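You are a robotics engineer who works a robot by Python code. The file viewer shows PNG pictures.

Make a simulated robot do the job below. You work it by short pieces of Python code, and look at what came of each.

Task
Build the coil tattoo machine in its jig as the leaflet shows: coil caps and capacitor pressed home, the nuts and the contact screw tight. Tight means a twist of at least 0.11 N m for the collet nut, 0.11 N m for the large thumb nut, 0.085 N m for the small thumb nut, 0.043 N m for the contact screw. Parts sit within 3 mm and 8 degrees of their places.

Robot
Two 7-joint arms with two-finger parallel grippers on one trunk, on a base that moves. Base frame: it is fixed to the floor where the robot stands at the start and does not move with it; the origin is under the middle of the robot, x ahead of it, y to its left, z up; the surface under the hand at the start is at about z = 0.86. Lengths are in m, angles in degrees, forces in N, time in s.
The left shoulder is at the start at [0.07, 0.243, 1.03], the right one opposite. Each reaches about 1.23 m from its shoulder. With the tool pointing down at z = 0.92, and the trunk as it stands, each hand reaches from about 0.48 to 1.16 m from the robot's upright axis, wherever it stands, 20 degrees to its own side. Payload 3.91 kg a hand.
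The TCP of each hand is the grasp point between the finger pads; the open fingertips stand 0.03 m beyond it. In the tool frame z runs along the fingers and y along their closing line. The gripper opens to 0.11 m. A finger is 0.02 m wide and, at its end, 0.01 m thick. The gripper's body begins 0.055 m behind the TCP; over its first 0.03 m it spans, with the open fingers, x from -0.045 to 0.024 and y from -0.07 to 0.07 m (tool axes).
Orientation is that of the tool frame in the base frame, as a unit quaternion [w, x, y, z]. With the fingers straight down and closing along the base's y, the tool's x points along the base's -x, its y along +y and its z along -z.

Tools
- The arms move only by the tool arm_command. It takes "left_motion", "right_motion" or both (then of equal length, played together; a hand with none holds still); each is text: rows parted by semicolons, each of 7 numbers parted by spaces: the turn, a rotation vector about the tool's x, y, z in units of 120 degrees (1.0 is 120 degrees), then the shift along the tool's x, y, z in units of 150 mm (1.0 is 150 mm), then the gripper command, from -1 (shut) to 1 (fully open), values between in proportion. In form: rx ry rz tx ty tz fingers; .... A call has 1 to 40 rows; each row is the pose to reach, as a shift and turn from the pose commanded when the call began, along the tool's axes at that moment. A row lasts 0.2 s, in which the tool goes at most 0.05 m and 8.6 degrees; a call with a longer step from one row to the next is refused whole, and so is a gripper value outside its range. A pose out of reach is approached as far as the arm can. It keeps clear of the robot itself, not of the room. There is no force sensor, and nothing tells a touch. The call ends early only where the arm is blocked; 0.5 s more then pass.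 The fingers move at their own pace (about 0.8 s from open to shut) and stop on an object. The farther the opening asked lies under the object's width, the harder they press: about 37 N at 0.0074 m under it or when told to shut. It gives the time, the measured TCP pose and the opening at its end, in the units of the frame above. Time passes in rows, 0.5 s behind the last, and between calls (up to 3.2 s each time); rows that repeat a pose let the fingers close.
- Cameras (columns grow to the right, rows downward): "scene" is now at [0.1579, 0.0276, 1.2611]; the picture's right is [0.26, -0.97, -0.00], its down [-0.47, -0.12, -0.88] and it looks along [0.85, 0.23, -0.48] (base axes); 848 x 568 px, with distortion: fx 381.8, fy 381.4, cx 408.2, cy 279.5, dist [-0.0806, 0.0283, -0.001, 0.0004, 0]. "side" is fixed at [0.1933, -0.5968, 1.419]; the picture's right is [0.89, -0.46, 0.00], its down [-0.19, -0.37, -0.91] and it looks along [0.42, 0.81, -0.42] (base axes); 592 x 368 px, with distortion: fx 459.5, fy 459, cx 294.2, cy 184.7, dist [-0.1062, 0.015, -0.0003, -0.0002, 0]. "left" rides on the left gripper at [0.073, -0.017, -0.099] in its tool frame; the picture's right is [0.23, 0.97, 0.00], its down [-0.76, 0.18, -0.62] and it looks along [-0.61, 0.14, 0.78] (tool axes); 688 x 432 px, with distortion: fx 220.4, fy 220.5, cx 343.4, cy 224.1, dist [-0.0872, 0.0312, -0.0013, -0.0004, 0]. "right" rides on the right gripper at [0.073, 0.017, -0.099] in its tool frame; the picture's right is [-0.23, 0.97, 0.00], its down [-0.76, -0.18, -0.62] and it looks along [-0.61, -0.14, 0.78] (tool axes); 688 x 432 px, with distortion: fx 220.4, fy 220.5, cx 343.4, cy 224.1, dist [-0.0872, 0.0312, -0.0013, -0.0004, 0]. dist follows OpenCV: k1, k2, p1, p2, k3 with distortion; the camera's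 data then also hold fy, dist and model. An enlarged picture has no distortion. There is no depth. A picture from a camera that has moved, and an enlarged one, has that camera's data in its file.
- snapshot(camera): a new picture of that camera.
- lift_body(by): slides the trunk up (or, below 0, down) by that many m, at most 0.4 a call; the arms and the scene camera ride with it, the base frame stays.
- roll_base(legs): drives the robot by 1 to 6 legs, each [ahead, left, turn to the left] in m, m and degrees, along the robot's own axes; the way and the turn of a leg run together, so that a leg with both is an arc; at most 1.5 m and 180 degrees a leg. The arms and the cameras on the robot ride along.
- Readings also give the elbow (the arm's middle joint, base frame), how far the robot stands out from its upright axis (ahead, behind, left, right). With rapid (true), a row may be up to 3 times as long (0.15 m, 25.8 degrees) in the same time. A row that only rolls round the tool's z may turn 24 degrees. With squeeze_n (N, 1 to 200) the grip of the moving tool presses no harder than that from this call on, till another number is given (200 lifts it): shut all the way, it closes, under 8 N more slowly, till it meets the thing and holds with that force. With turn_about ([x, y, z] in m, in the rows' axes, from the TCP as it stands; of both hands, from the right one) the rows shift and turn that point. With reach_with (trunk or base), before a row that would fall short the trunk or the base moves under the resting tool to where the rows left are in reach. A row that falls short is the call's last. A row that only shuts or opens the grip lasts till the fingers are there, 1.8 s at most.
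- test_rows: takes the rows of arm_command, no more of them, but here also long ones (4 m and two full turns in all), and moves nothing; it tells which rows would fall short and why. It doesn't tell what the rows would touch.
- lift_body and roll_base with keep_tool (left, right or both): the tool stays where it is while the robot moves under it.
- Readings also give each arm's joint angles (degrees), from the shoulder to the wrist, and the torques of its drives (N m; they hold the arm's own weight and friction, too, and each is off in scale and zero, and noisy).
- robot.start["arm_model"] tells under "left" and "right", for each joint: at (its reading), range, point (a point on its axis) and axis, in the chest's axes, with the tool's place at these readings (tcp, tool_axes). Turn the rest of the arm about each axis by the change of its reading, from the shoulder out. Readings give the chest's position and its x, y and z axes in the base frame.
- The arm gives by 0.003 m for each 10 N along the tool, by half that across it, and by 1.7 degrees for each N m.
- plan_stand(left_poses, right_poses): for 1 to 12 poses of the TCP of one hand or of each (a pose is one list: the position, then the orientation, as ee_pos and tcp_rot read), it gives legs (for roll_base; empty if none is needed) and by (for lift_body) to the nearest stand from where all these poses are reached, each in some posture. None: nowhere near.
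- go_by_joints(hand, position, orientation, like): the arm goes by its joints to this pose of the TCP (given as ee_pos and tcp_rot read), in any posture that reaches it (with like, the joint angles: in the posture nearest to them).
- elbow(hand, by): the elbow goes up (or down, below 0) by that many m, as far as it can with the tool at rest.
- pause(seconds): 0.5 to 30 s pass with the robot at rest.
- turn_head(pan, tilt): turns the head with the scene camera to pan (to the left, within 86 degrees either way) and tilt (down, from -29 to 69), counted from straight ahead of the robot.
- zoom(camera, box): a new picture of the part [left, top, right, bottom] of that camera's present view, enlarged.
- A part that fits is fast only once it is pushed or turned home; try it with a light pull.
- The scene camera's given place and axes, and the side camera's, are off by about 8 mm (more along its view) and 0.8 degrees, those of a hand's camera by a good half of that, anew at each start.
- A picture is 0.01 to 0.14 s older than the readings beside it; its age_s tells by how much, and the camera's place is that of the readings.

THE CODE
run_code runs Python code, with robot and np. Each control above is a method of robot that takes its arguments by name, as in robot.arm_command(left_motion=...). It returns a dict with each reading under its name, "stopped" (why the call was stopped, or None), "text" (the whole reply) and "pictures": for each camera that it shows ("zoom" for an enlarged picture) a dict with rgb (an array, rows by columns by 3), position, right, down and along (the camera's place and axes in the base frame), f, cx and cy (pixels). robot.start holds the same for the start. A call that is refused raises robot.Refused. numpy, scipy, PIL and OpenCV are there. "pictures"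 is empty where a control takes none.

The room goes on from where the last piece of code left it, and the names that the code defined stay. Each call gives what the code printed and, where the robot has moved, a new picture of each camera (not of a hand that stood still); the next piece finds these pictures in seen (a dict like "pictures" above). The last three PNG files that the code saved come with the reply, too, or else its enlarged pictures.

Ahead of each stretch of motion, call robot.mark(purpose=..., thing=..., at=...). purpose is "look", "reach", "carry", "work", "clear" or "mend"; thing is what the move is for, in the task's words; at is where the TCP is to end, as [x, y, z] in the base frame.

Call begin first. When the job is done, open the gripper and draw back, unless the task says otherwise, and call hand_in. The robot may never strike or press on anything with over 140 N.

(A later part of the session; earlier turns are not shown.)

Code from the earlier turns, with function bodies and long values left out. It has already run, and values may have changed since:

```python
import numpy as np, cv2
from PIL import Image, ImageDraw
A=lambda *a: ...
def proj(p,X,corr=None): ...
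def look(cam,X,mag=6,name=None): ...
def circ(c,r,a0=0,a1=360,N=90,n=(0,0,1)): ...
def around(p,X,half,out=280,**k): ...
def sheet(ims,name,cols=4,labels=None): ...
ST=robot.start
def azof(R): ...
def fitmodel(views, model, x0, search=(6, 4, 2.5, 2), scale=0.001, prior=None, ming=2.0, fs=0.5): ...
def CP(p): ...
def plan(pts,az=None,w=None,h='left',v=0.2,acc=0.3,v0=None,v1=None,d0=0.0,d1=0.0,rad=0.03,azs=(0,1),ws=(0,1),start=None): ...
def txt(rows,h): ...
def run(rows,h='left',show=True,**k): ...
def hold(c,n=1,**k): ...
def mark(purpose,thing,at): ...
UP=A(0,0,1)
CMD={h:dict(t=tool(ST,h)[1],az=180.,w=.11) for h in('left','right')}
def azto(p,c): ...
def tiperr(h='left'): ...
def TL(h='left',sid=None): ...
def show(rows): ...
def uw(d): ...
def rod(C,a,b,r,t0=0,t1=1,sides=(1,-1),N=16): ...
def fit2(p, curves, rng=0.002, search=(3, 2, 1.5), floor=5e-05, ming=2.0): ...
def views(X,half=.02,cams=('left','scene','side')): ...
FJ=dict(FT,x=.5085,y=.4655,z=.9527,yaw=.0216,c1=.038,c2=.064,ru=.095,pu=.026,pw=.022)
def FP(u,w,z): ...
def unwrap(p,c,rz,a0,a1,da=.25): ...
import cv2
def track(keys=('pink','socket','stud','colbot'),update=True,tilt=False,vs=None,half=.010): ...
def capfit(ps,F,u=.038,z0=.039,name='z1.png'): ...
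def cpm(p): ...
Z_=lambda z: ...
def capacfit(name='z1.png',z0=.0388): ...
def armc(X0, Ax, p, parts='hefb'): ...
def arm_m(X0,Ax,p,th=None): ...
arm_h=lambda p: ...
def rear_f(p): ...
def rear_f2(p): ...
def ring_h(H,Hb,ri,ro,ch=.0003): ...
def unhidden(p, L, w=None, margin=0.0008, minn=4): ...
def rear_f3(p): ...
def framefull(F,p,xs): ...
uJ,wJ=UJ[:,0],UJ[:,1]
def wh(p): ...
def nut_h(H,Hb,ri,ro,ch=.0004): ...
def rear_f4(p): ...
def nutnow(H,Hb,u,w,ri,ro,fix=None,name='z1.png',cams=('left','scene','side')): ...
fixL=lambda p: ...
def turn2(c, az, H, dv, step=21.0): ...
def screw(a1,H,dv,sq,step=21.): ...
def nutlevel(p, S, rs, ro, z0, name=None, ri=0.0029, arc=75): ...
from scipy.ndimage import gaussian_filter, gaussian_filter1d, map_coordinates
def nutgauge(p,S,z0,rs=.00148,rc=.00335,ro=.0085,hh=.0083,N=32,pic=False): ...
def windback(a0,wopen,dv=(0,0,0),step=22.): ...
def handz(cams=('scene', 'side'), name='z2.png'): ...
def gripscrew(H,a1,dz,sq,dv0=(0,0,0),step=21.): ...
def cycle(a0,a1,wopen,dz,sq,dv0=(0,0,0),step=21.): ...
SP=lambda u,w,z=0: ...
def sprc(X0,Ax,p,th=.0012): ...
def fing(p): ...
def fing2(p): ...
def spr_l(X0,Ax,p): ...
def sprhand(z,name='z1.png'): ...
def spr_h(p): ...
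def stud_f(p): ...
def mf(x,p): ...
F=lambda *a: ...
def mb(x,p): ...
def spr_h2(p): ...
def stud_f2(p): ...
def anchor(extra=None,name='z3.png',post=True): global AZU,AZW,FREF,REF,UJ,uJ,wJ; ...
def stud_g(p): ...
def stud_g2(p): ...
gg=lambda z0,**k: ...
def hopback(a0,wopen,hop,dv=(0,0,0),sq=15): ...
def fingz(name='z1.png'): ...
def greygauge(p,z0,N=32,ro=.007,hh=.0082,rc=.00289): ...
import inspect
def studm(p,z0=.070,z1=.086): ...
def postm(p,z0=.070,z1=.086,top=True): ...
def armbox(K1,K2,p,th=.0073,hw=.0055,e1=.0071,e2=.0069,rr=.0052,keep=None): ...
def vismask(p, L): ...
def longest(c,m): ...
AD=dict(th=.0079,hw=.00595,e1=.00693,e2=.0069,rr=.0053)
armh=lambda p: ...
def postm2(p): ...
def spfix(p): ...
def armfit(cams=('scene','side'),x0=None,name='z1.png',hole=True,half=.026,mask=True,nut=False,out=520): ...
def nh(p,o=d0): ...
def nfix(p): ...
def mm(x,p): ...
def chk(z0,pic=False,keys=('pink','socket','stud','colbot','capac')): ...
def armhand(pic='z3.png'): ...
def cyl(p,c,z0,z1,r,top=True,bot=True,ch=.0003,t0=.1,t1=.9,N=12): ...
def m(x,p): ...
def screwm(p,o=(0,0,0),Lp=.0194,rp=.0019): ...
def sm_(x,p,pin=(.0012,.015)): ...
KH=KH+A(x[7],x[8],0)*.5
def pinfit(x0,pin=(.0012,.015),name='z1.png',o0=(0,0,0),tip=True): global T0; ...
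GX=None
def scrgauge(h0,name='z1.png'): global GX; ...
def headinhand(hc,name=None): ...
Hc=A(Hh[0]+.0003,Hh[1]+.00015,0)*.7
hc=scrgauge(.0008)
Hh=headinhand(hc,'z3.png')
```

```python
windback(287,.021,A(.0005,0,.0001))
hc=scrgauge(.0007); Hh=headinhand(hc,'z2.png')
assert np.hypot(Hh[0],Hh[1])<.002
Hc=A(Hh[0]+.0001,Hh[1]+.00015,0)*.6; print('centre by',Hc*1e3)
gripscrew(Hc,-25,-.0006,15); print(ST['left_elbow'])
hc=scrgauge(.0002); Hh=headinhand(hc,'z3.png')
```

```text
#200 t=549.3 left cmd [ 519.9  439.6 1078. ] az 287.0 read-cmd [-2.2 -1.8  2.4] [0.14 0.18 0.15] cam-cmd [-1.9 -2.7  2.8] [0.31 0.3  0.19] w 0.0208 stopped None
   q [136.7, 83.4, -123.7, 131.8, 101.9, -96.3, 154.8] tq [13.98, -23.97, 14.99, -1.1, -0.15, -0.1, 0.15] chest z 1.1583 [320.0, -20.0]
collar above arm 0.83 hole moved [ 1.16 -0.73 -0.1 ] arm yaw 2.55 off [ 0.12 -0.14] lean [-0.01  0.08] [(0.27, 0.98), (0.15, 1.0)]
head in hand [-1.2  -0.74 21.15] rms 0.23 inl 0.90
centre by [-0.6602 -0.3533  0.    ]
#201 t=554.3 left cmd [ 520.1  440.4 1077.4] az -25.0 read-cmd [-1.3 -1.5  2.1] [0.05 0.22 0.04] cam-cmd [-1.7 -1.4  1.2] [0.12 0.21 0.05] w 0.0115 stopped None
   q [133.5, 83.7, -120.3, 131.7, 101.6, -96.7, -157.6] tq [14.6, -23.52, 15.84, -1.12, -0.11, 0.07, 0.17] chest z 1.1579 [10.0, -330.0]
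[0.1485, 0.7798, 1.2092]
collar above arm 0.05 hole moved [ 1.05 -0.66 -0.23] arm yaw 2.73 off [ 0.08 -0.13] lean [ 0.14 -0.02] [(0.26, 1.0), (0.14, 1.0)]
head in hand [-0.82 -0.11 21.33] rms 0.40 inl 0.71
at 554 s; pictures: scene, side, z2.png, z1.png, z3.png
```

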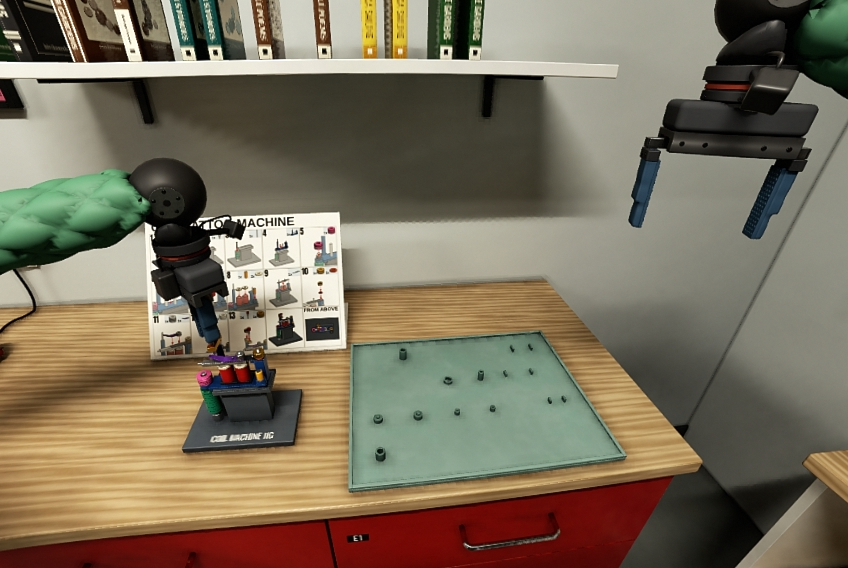

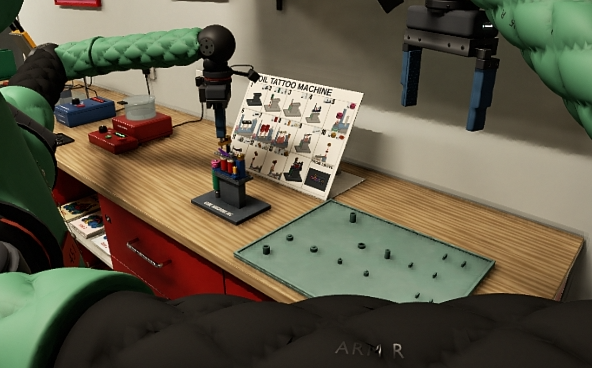

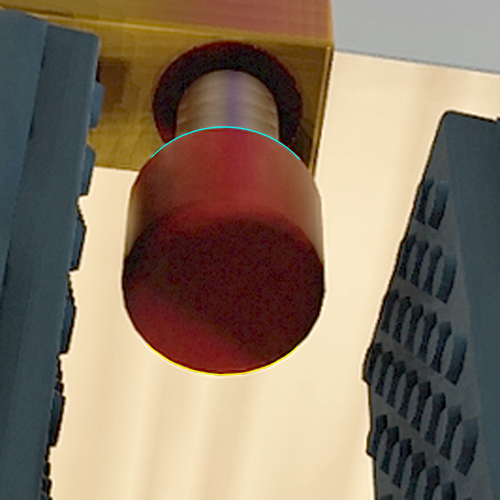

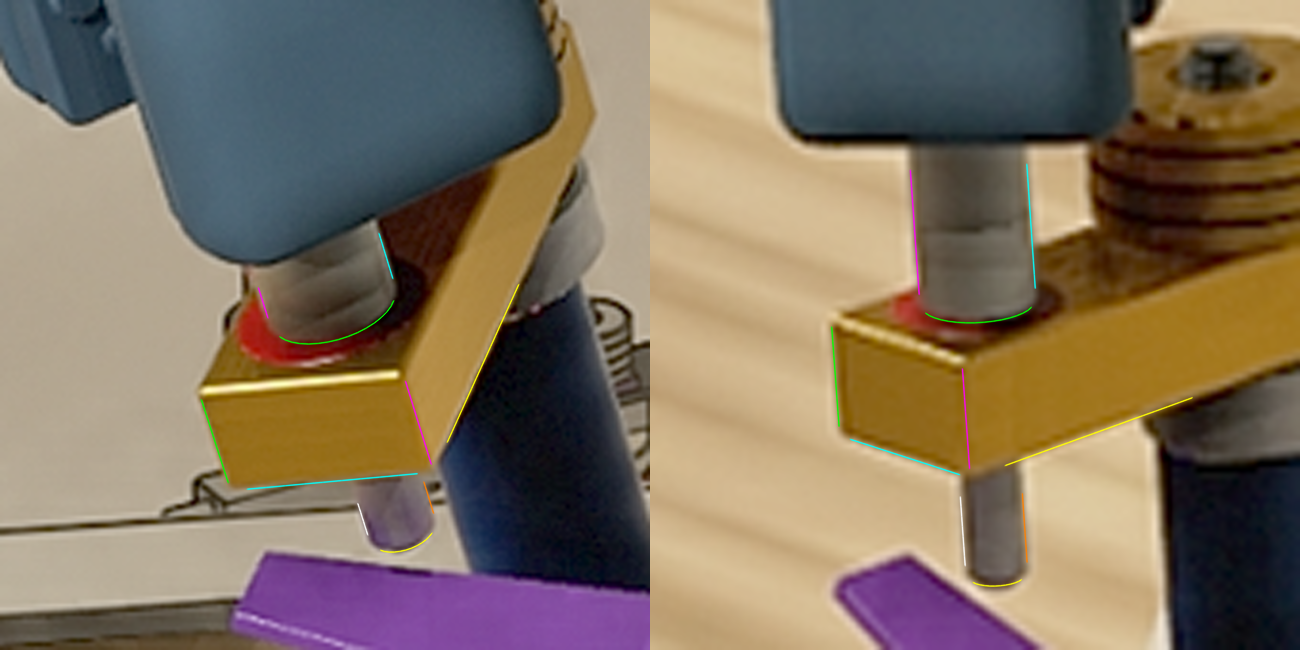

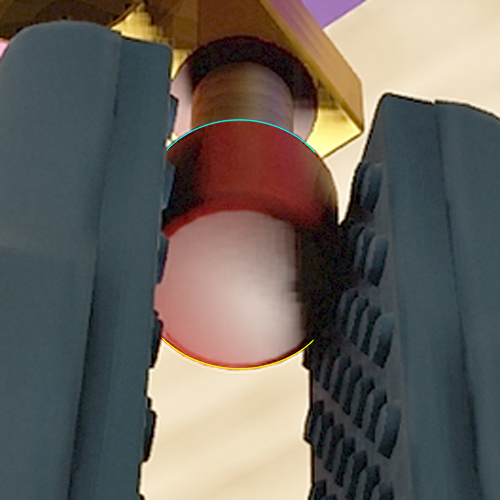

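```python
windback(230,.021,A(0,0,.0001))
hc=scrgauge(.0001); Hh=headinhand(hc,'z2.png')
def headfacet(hc,N=None,span=60,pic=None,p=None):
    T=KH+A(*GX[:2],0)+UP*(hc+.0246); p=p or look('left',T,6); az=azto(p,T); out=[]
    for nm,zc,a0,a1 in(('top',-.0003,az+180-span,az+180+span),('bot',-.0101,az-span*.9,az+span*.9)):
        f=fit2(p,[circ(T+UP*zc,.00625,a0,a1,30)],.003); B=np.asarray(f['B']); B=B if B.shape==(3,2) else B.T; X=T+UP*zc+B@f['x']
        rs=np.arange(.0057,.0068,.00002); a,V=unwrap(p,X,[(r,0) for r in rs],a0,a1,.5); G=np.abs(np.gradient(gaussian_filter1d(V,2.,axis=0),axis=0))**3
        r=(G*rs[:,None]).sum(0)/G.sum(0)*1e3; r=r-np.polyval(np.polyfit(a-a.mean(),r,4),a-a.mean()); win=np.hanning(len(a))**.5
        F=lambda n:(r*win*np.exp(-1j*n*np.radians(a))).sum()/win.sum()*2
        if N is None: print(nm,[(n,round(abs(F(n)),3)) for n in(12,16,18,20,22,24,26,28,32,36,40,48)])
        else: ph=(-np.degrees(np.angle(F(N)))/N)%(360/N); out.append(f'{nm} world {ph:.1f} amp {abs(F(N)):.3f}')
    if N: print('  #',p['sid'],'hand az %.1f'%(CMD['left']['az']%360),out)
    return p
pf=headfacet(hc,span=75)
```

```text
#202 t=558.0 left cmd [ 520.1  440.4 1077.5] az 230.0 read-cmd [-1.8 -0.5  3.4] [-0.15  0.31  0.16] cam-cmd [-1.4 -0.7  1.8] [0.03 0.25 0.09] w 0.0205 stopped None
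   q [138.2, 83.4, -124.9, 131.5, 102.2, -96.3, 97.3] tq [14.07, -25.56, 15.62, -1.55, 0.0, -0.1, 0.16] chest z 1.1563 [270.0, -70.0]
collar above arm 0.04 hole moved [ 0.78 -0.42 -0.27] arm yaw 2.48 off [ 0.   -0.11] lean [-0.17  0.04] [(0.31, 1.0), (0.14, 1.0)]
head in hand [ 1.3   0.54 21.44] rms 0.21 inl 0.91
top [(12, np.float64(0.005)), (16, np.float64(0.004)), (18, np.float64(0.008)), (20, np.float64(0.006)), (22, np.float64(0.013)), (24, np.float64(0.018)), (26, np.float64(0.006)), (28, np.float64(0.002)), (32, np.float64(0.002)), (36, np.float64(0.002)), (40, np.float64(0.002)), (48, np.float64(0.005))]
bot [(12, np.float64(0.018)), (16, np.float64(0.049)), (18, np.float64(0.057)), (20, np.float64(0.043)), (22, np.float64(0.019)), (24, np.float64(0.022)), (26, np.float64(0.026)), (28, np.float64(0.014)), (32, np.float64(0.014)), (36, np.float64(0.012)), (40, np.float64(0.023)), (48, np.float64(0.027))]
at 558 s; pictures: scene, left, side, z1.png, z2.png
```

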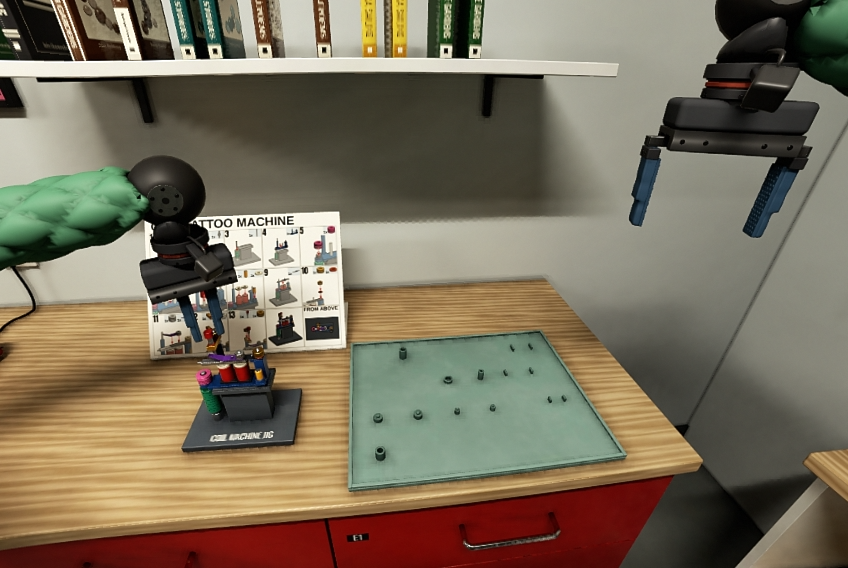

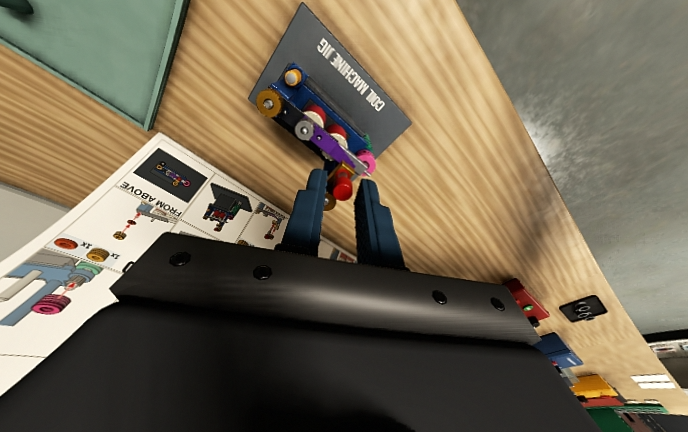

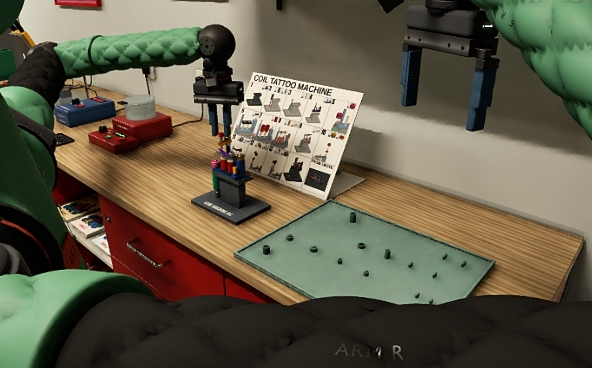

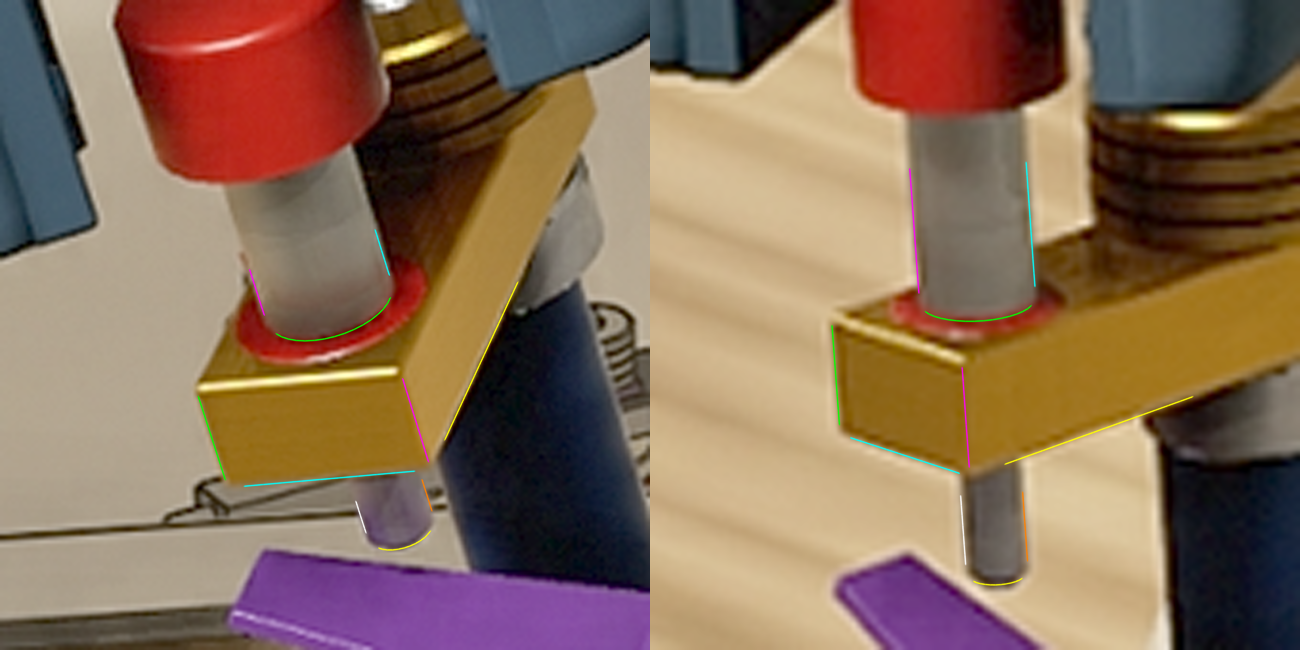

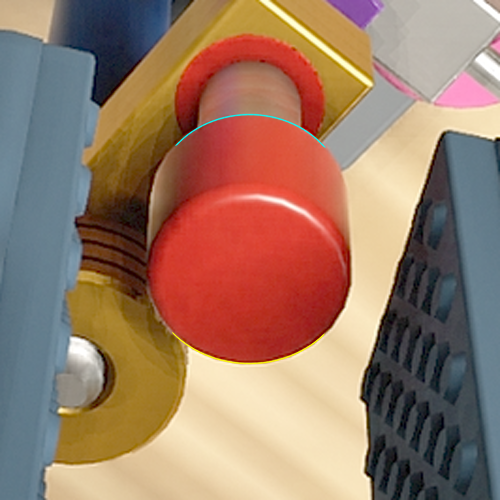

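```python
headfacet(hc,24,span=65,p=pf)
gripscrew(A(.0008,.0004,0),25,-.0003,16,step=18)
hc=scrgauge(-.0002); Hh=headinhand(hc,'z3.png'); pf=headfacet(hc,24,span=55)
```

```text
# 202 hand az 230.0 ['top world 12.9 amp 0.019', 'bot world 2.6 amp 0.021']
#203 t=562.4 left cmd [ 519.2  440.  1077.2] az 25.0 read-cmd [-2.9 -0.5  2.1] [0.15 0.39 0.07] cam-cmd [-1.8 -0.7  1.2] [0.21 0.38 0.  ] w 0.0121 stopped None
   q [132.9, 83.8, -119.5, 131.8, 101.7, -97.1, -107.4] tq [14.14, -22.94, 15.44, -0.79, -0.11, 0.13, 0.22] chest z 1.1584 [60.0, -280.0]
collar above arm -1.43 hole moved [ 0.84  0.44 -0.19] arm yaw 2.05 off [ 0.15 -0.27] lean [ 0.5  -0.57] [(0.35, 1.0), (0.2, 1.0)]
head in hand [ 1.68  0.11 22.61] rms 0.50 inl 0.63
  # 203 hand az 25.0 ['top world 3.7 amp 0.017', 'bot world 9.9 amp 0.034']
at 562 s; pictures: scene, left, side, z1.png, z3.png
```

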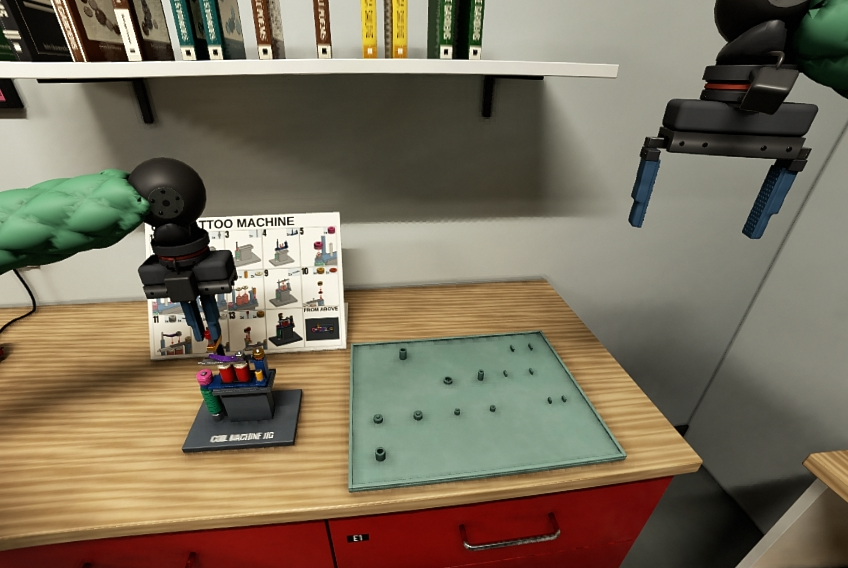

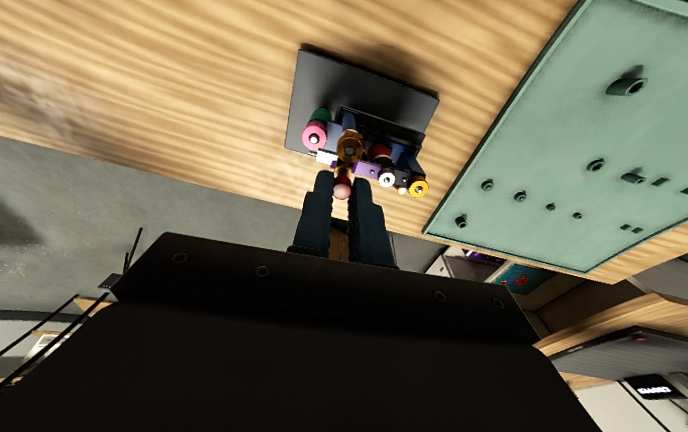

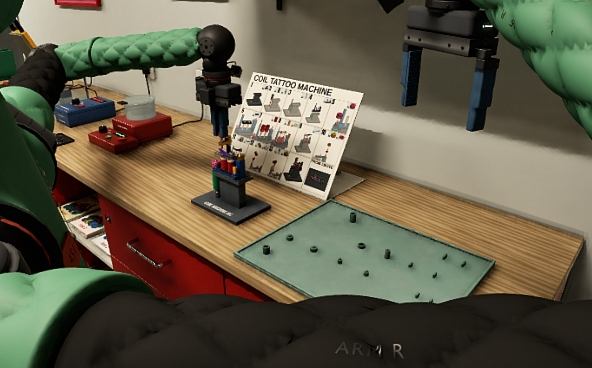

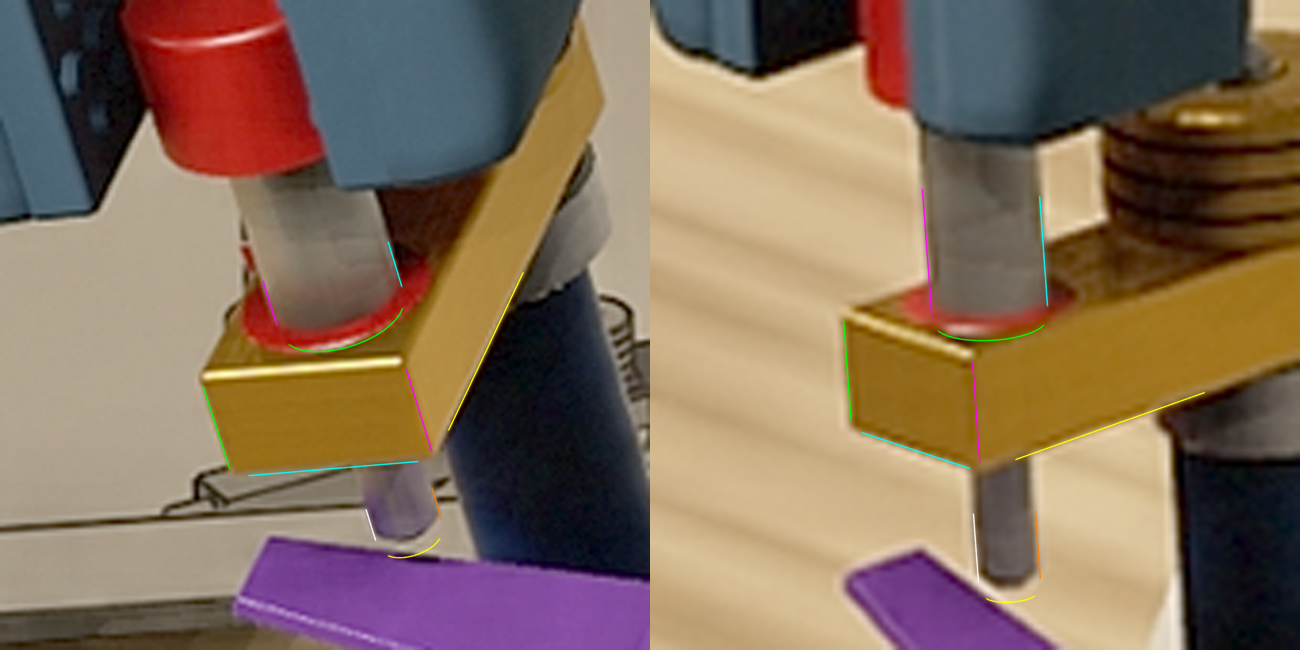

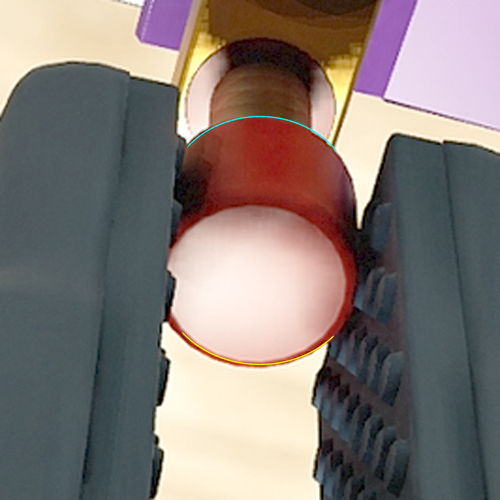

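```python
GX[5:9]=0
hc=scrgauge(-.0002); Hh=headinhand(hc,'z3.png'); pf=headfacet(hc,24,span=50)
x=track(('pink','socket','stud','colbot','capac'),update=False,tilt=True)
```

```text
collar above arm -1.44 hole moved [ 0.84  0.44 -0.19] arm yaw 2.08 off [ 0.14 -0.26] lean [ 0.52 -0.59] [(0.36, 1.0), (0.21, 1.0)]
head in hand [ 1.68  0.11 22.62] rms 0.51 inl 0.63
  # 203 hand az 25.0 ['top world 3.0 amp 0.014', 'bot world 10.2 amp 0.025']
frame moved (u,w,z) [ 0.54  0.05 -0.02] turn (yaw,pitch,roll) [-0.08  0.03 -0.1 ] n 7 rms 0.02
at 562 s; pictures: z1.png, z3.png
```

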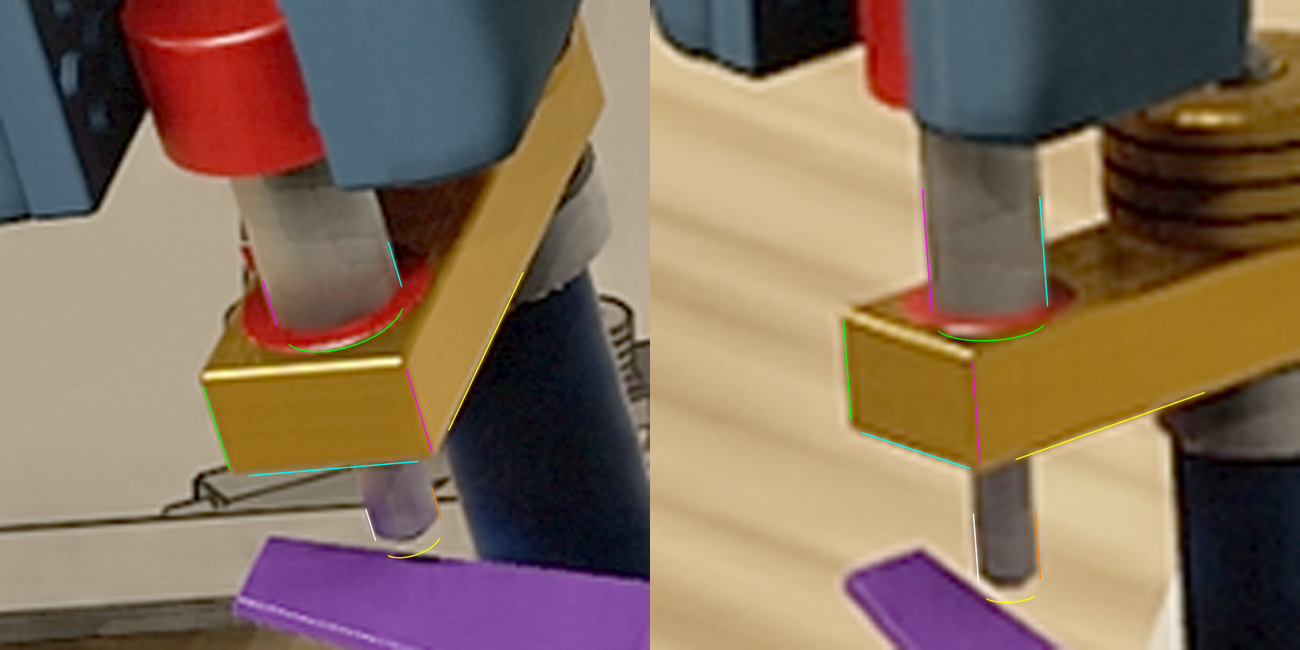

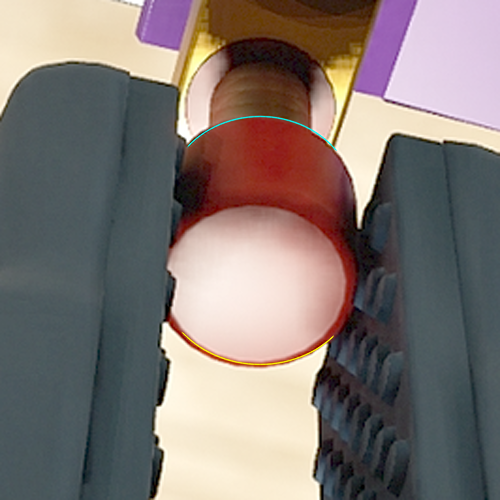

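```python
src=inspect.getsource(scrgauge).replace("+[circ(S+ax*.0002,.0034,az-70,az+70,16)]","").replace("S+ax*.001,S+ax*(.0045","S+ax*.002,S+ax*(.0055")
exec(src); GX[5:9]=0
hc=scrgauge(-.0002,'z2.png'); Hh=headinhand(hc); pf=headfacet(hc,24,span=55)
screw(-13,A(.0005,0,0),-UP*.00005,18,step=10)
hc=scrgauge(hc); Hh=headinhand(hc,'z3.png'); pf=headfacet(hc,24,span=55)
```

```text
collar above arm -0.20 hole moved [ 0.84  0.44 -0.19] arm yaw 2.05 off [ 0.1 -0.2] lean [ 0.16 -0.12] [(0.34, 1.0), (0.18, 1.0)]
head in hand [ 2.26 -0.18 21.39] rms 0.35 inl 0.78
  # 203 hand az 25.0 ['top world 0.5 amp 0.016', 'bot world 9.9 amp 0.047']
#204 t=563.7 left cmd [ 519.2  440.3 1077.1] az -13.0 read-cmd [-1.2  1.2  2.9] [0.24 0.09 0.03] cam-cmd [-1.9 -0.1  2. ] [ 0.26  0.29 -0.07] w 0.012 stopped None
   q [133.8, 83.9, -120.4, 131.7, 101.7, -97.0, -145.6] tq [14.57, -23.67, 16.29, -1.05, 0.03, 0.27, 0.27] chest z 1.158 [20.0, -320.0]
collar above arm -0.22 hole moved [ 0.82  0.45 -0.2 ] arm yaw 1.89 off [ 0.05 -0.11] lean [0.02 0.08] [(0.22, 1.0), (0.13, 1.0)]
head in hand [ 1.83 -0.13 21.35] rms 0.37 inl 0.76
  # 204 hand az 347.0 ['top world 2.9 amp 0.008', 'bot world 0.2 amp 0.059']
at 564 s; pictures: scene, left, side, z2.png, z1.png, z3.png
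```

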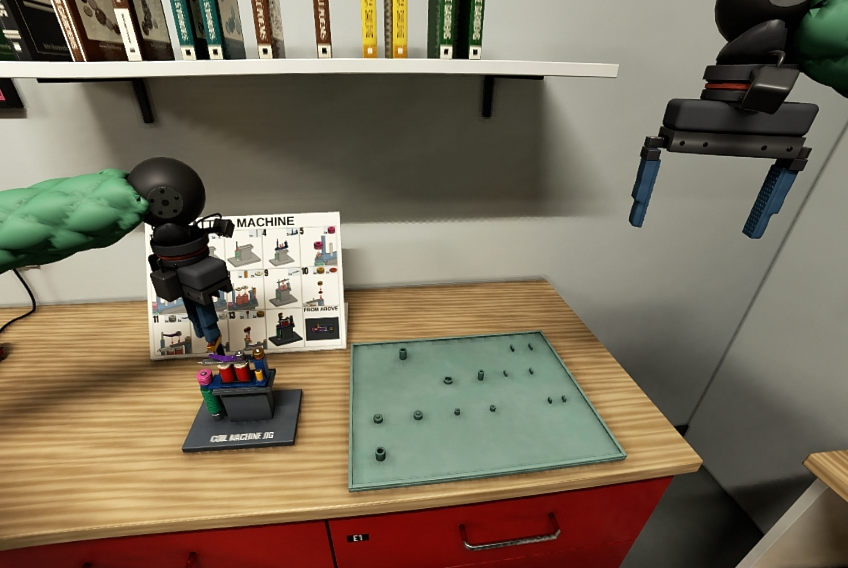

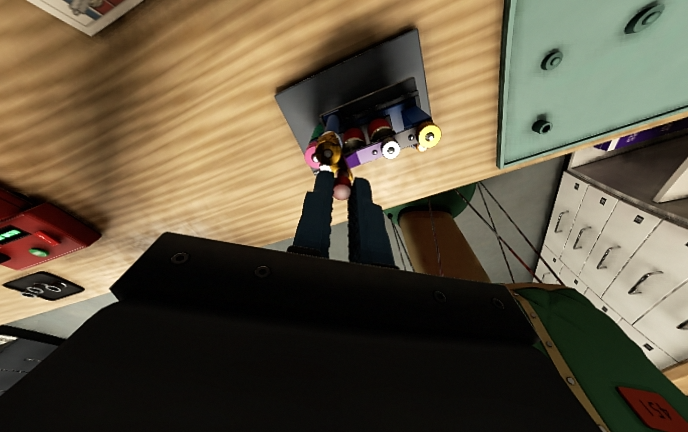

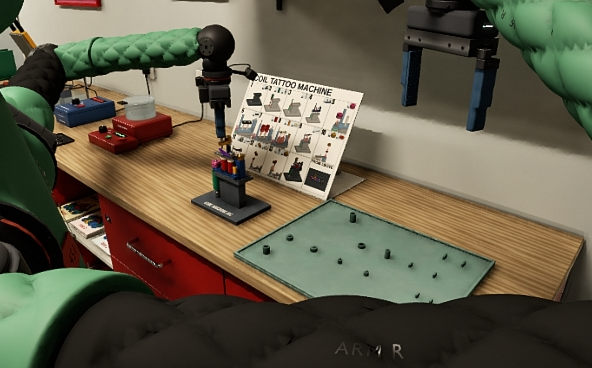

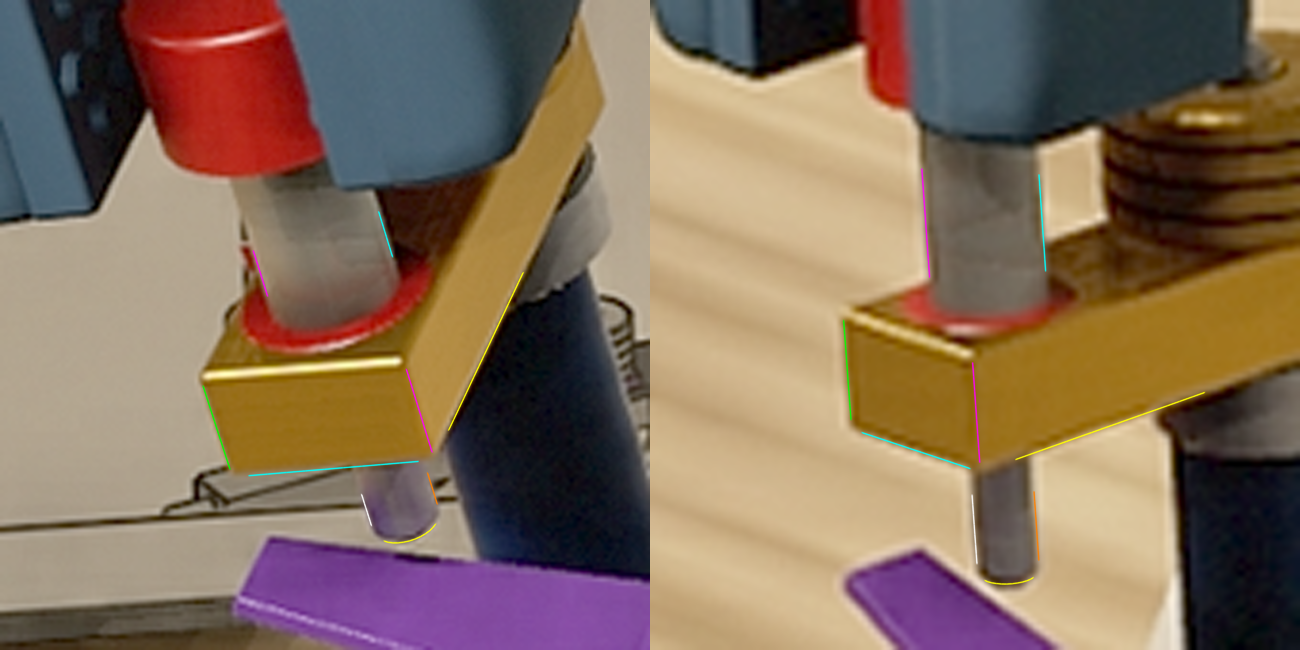

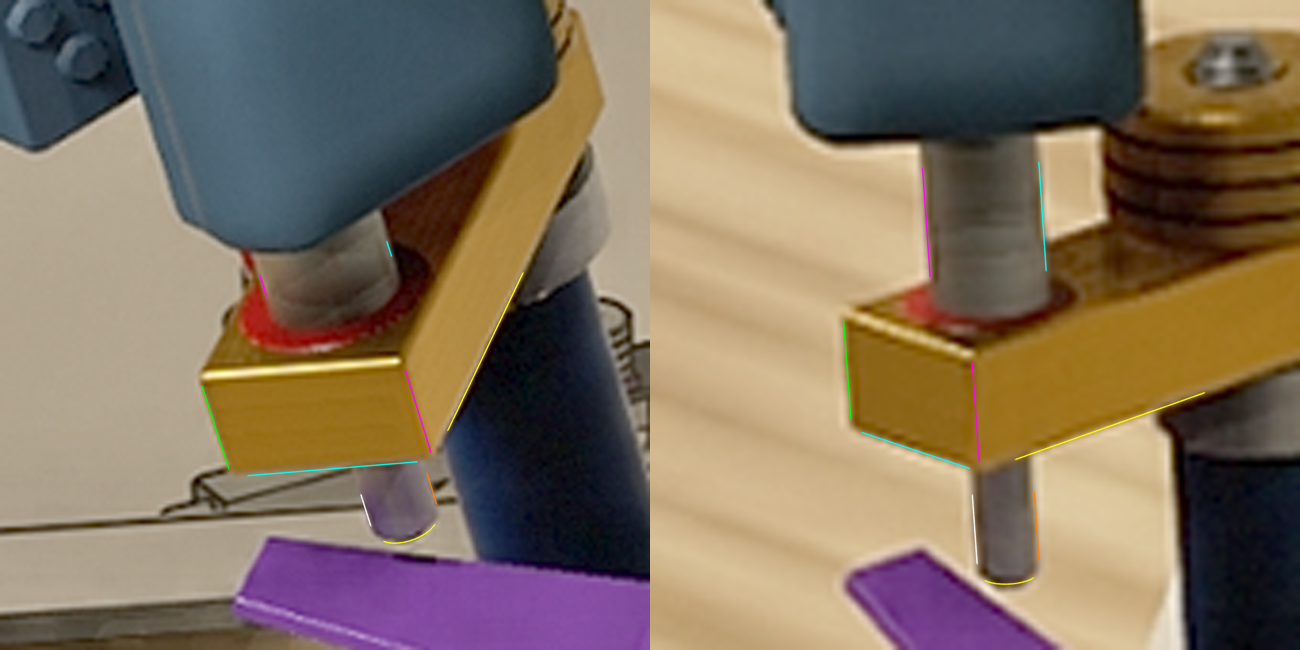

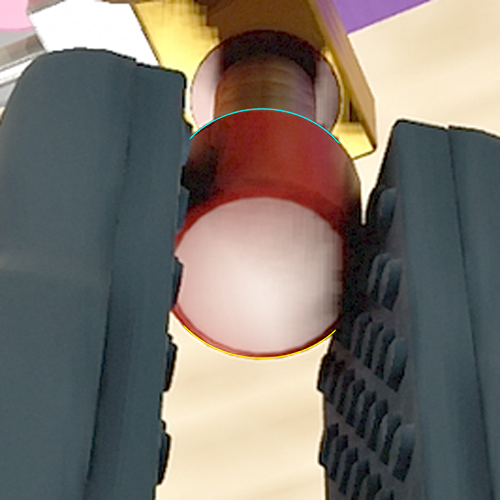

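```python
from scipy.ndimage import map_coordinates
def headfacet2(p,hc,span=52,pic=None,N=24):
    T=KH+A(*GX[:2],0)+UP*(hc+.0246); az=azto(p,T); rgb=p['rgb'].astype(float); res=[]; ims=[]
    f=fit2(p,[circ(T-UP*.0003,.00625,az+130,az+230,30),circ(T-UP*.0101,.00625,az-50,az+50,30)],.003); B=np.asarray(f['B']); B=B if B.shape==(3,2) else B.T; T=T+B@f['x']
    for nm,zc,a0,a1,sg in(('top',-.0003,az+180-span,az+180+span,1),):
        a=np.arange(a0,a1,.5); rs=np.arange(.0056,.0069,.00002)
        X=T+UP*zc+rs[:,None,None]*np.stack([np.cos(np.radians(a)),np.sin(np.radians(a)),0*a],-1)[None]
        uv=proj(p,X.reshape(-1,3)); V=map_coordinates(rgb.mean(2),[uv[:,1],uv[:,0]],order=3).reshape(len(rs),len(a))
        G=np.clip(sg*np.gradient(gaussian_filter1d(V,2.,axis=0),axis=0),0,None); G=np.clip(G-.3*G.max(0),0,None)**2
        r=(G*rs[:,None]).sum(0)/G.sum(0)*1e3; t=(a-a.mean())/50
        M=np.c_[np.vander(t,5),np.cos(N*np.radians(a)),np.sin(N*np.radians(a))]; w=np.ones(len(a))
        for _ in range(6):
            c=np.linalg.lstsq(M*w[:,None],r*w,rcond=None)[0]; e=r-M@c; w=1/np.sqrt(1+(e/.015)**2)
        ph=(np.degrees(np.arctan2(c[-1],c[-2]))/N)%(360/N); print(f"  #{p['sid']} az {azof(TL('left',p['sid'])[0])%360:.1f} {nm} world {ph:.1f} amp {np.hypot(c[-1],c[-2]):.3f} resid {np.median(np.abs(e)):.3f}")
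        if pic: Image.fromarray(cv2.resize(np.clip(V,0,255).astype(np.uint8),(1000,330))).save(pic)
    return ph
from PIL import Image
P204=[look('left',KH+UP*.0245,6) for _ in range(3)]
for p in P204: headfacet2(p,hc,pic='z1.png')
for s in(40,46): headfacet2(P204[0],hc,span=s)
```

```text
#204 az 347.0 top world 12.0 amp 0.019 resid 0.007
  #204 az 347.0 top world 11.9 amp 0.019 resid 0.008
  #204 az 347.0 top world 11.8 amp 0.019 resid 0.007
  #204 az 347.0 top world 11.7 amp 0.018 resid 0.005
  #204 az 347.0 top world 11.8 amp 0.020 resid 0.006
at 564 s; pictures: z1.png
```

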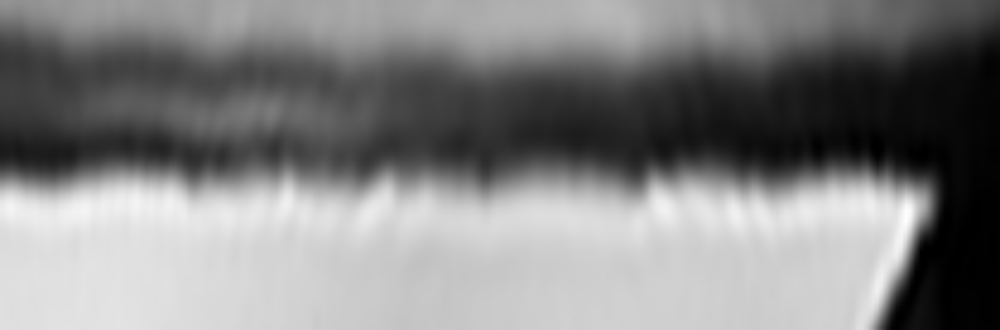

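```python
screw(-33,A(.0008,0,0),(0,0,0),21,step=8); print(ST['left_elbow'])
hc=scrgauge(hc); Hh=headinhand(hc,'z3.png')
P205=[look('left',KH+UP*.0245,6) for _ in range(2)]
for p in P205: headfacet2(p,hc,span=48)
```

```text
#205 t=564.6 left cmd [ 519.3  440.6 1077.1] az -33.0 read-cmd [-1.3  1.1  2.9] [0.07 0.22 0.23] cam-cmd [-1.1 -0.2  0.9] [0.06 0.22 0.17] w 0.0117 stopped None
   q [132.0, 84.1, -118.5, 131.7, 101.7, -97.2, -165.5] tq [14.7, -22.3, 15.44, -0.31, 0.24, -0.02, 0.07] chest z 1.1581 [0.0, -340.0]
[0.1472, 0.7753, 1.2064]
collar above arm -0.28 hole moved [ 0.8   0.04 -0.14] arm yaw 2.05 off [ 0.09 -0.15] lean [ 0.42 -0.61] [(0.26, 1.0), (0.12, 1.0)]
head in hand [ 1.39 -0.14 21.42] rms 0.39 inl 0.73
  #205 az 327.0 top world 11.5 amp 0.021 resid 0.007
  #205 az 327.0 top world 11.5 amp 0.021 resid 0.007
at 565 s; pictures: scene, left, side, z1.png, z3.png
```

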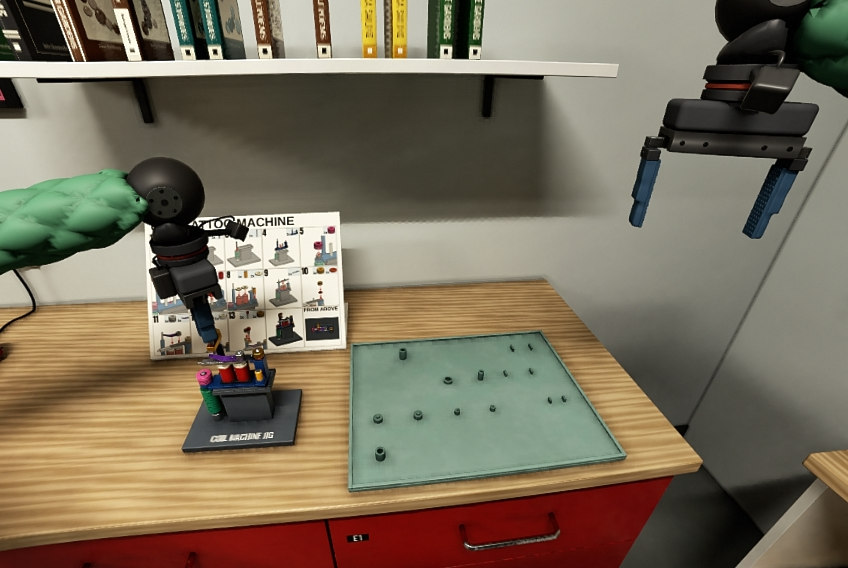

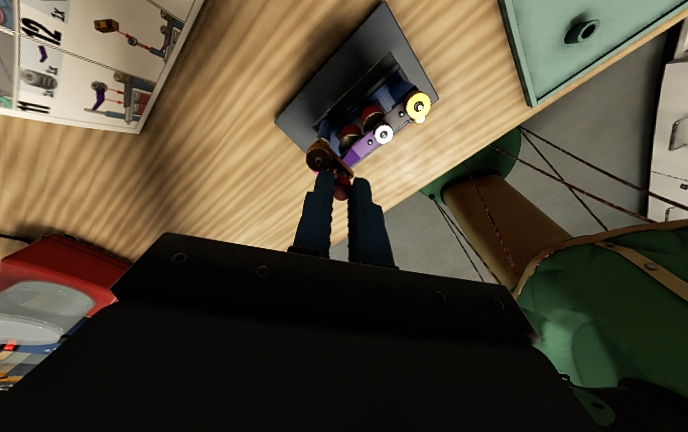

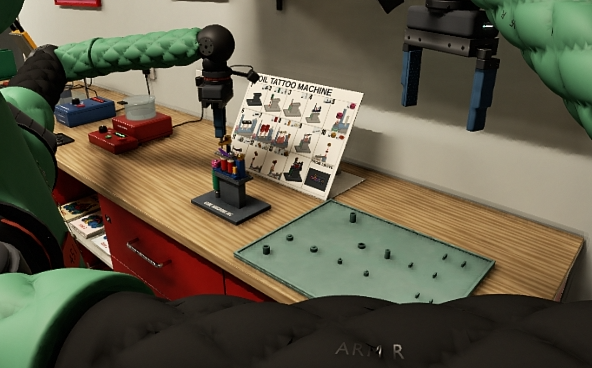

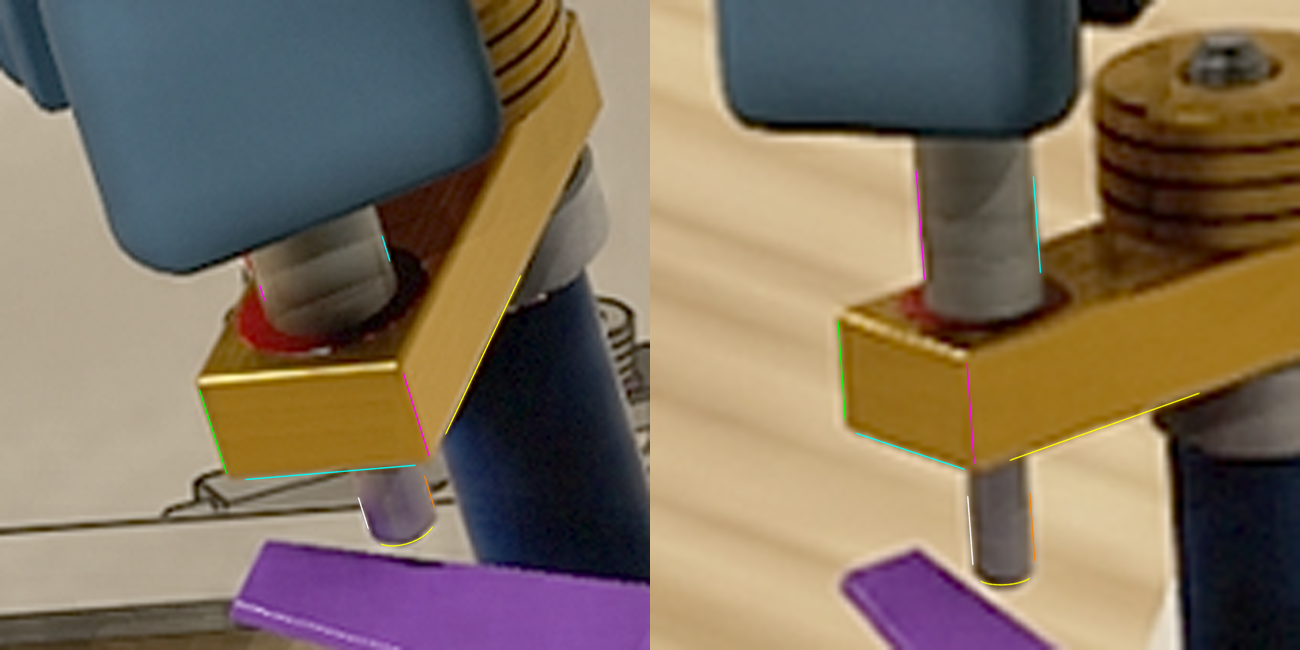

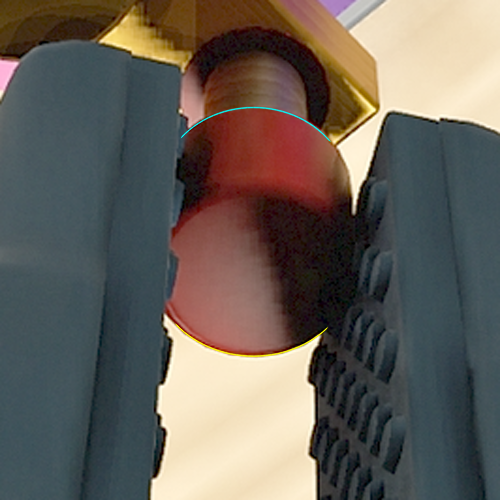

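```python
c=CMD['left']; t0=c['t']; t2=t0+A(-.035,-.02,.13)
mark('clear','contact screw',t2)
rows=hold(c,1,w=.024); rows+=plan([t0+UP*.05,t2],start=rows[-1],az=5,w=.11,azs=(.15,1),ws=(.2,.9),v=.16,acc=.3,v0=.06,d0=.012,rad=.025); rows+=hold(rows[-1],1); show(rows)
t=robot.test_rows(left_motion=txt(rows,'left'))['text']; assert 'every row' in t,t
run(rows,squeeze_n=15); print(ST['left_elbow'])
x=track(('pink','socket','stud','colbot','capac'),update=False,tilt=True); x=track(('pink','socket','stud','colbot','capac'),update=True)
vj={k:look(k,FP(.045,0,.035),mag=4.2) for k in ('scene','side')}
sheet([around(vj[k],FP(.045,0,.03),.085,800,gamma=.7) for k in vj],'z1.png',2)
ps=list(views(FP(.05,0,.04),.03,('scene','side')).values())
capfit(ps,FJ,.038,name='z2.png'); capfit(ps,FJ,.064,name='z3.png')
```

```text
11 [28,2,1047] [28,2,1052] [28,2,1064] [28,1,1085] [29,-5,1106] [30,-11,1123] [31,-19,1140] [33,-29,1159] [34,-35,1173] [34,-38,1177] [34,-38,1177]
#206 t=567.2 left cmd [ 484.3  420.6 1207.1] az 5.0 read-cmd [-1.6 -1.7  1.1] [ 0.   -0.11 -0.07] cam-cmd [-1.6 -1.6  0.8] [-0.06  0.01 -0.03] w 0.1103 stopped None
   q [142.3, 80.7, -112.4, 130.6, 115.3, -106.5, -123.0] tq [12.89, -26.49, 13.48, -4.42, -0.05, -0.11, 0.11] chest z 1.1559 [50.0, -300.0]
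[0.1552, 0.7692, 1.2423]
frame moved (u,w,z) [0.67 0.06 0.2 ] turn (yaw,pitch,roll) [-0.06  0.09  0.18] n 6 rms 0.02
frame moved (u,w,z) [ 0.69 -0.01  0.07] turn (yaw,pitch,roll) [-0.06] n 6 rms 0.02
  from ref [ 0.2  -0.16  0.  ] 0.11
cap [ 0.01  0.29 38.92] [(0.34, 0.64), (0.53, 0.88)]
cap [ 0.08  0.02 39.02] [(0.55, 0.78), (0.38, 0.85)]
at 567 s; pictures: scene, left, side, z1.png, z2.png, z3.png
```

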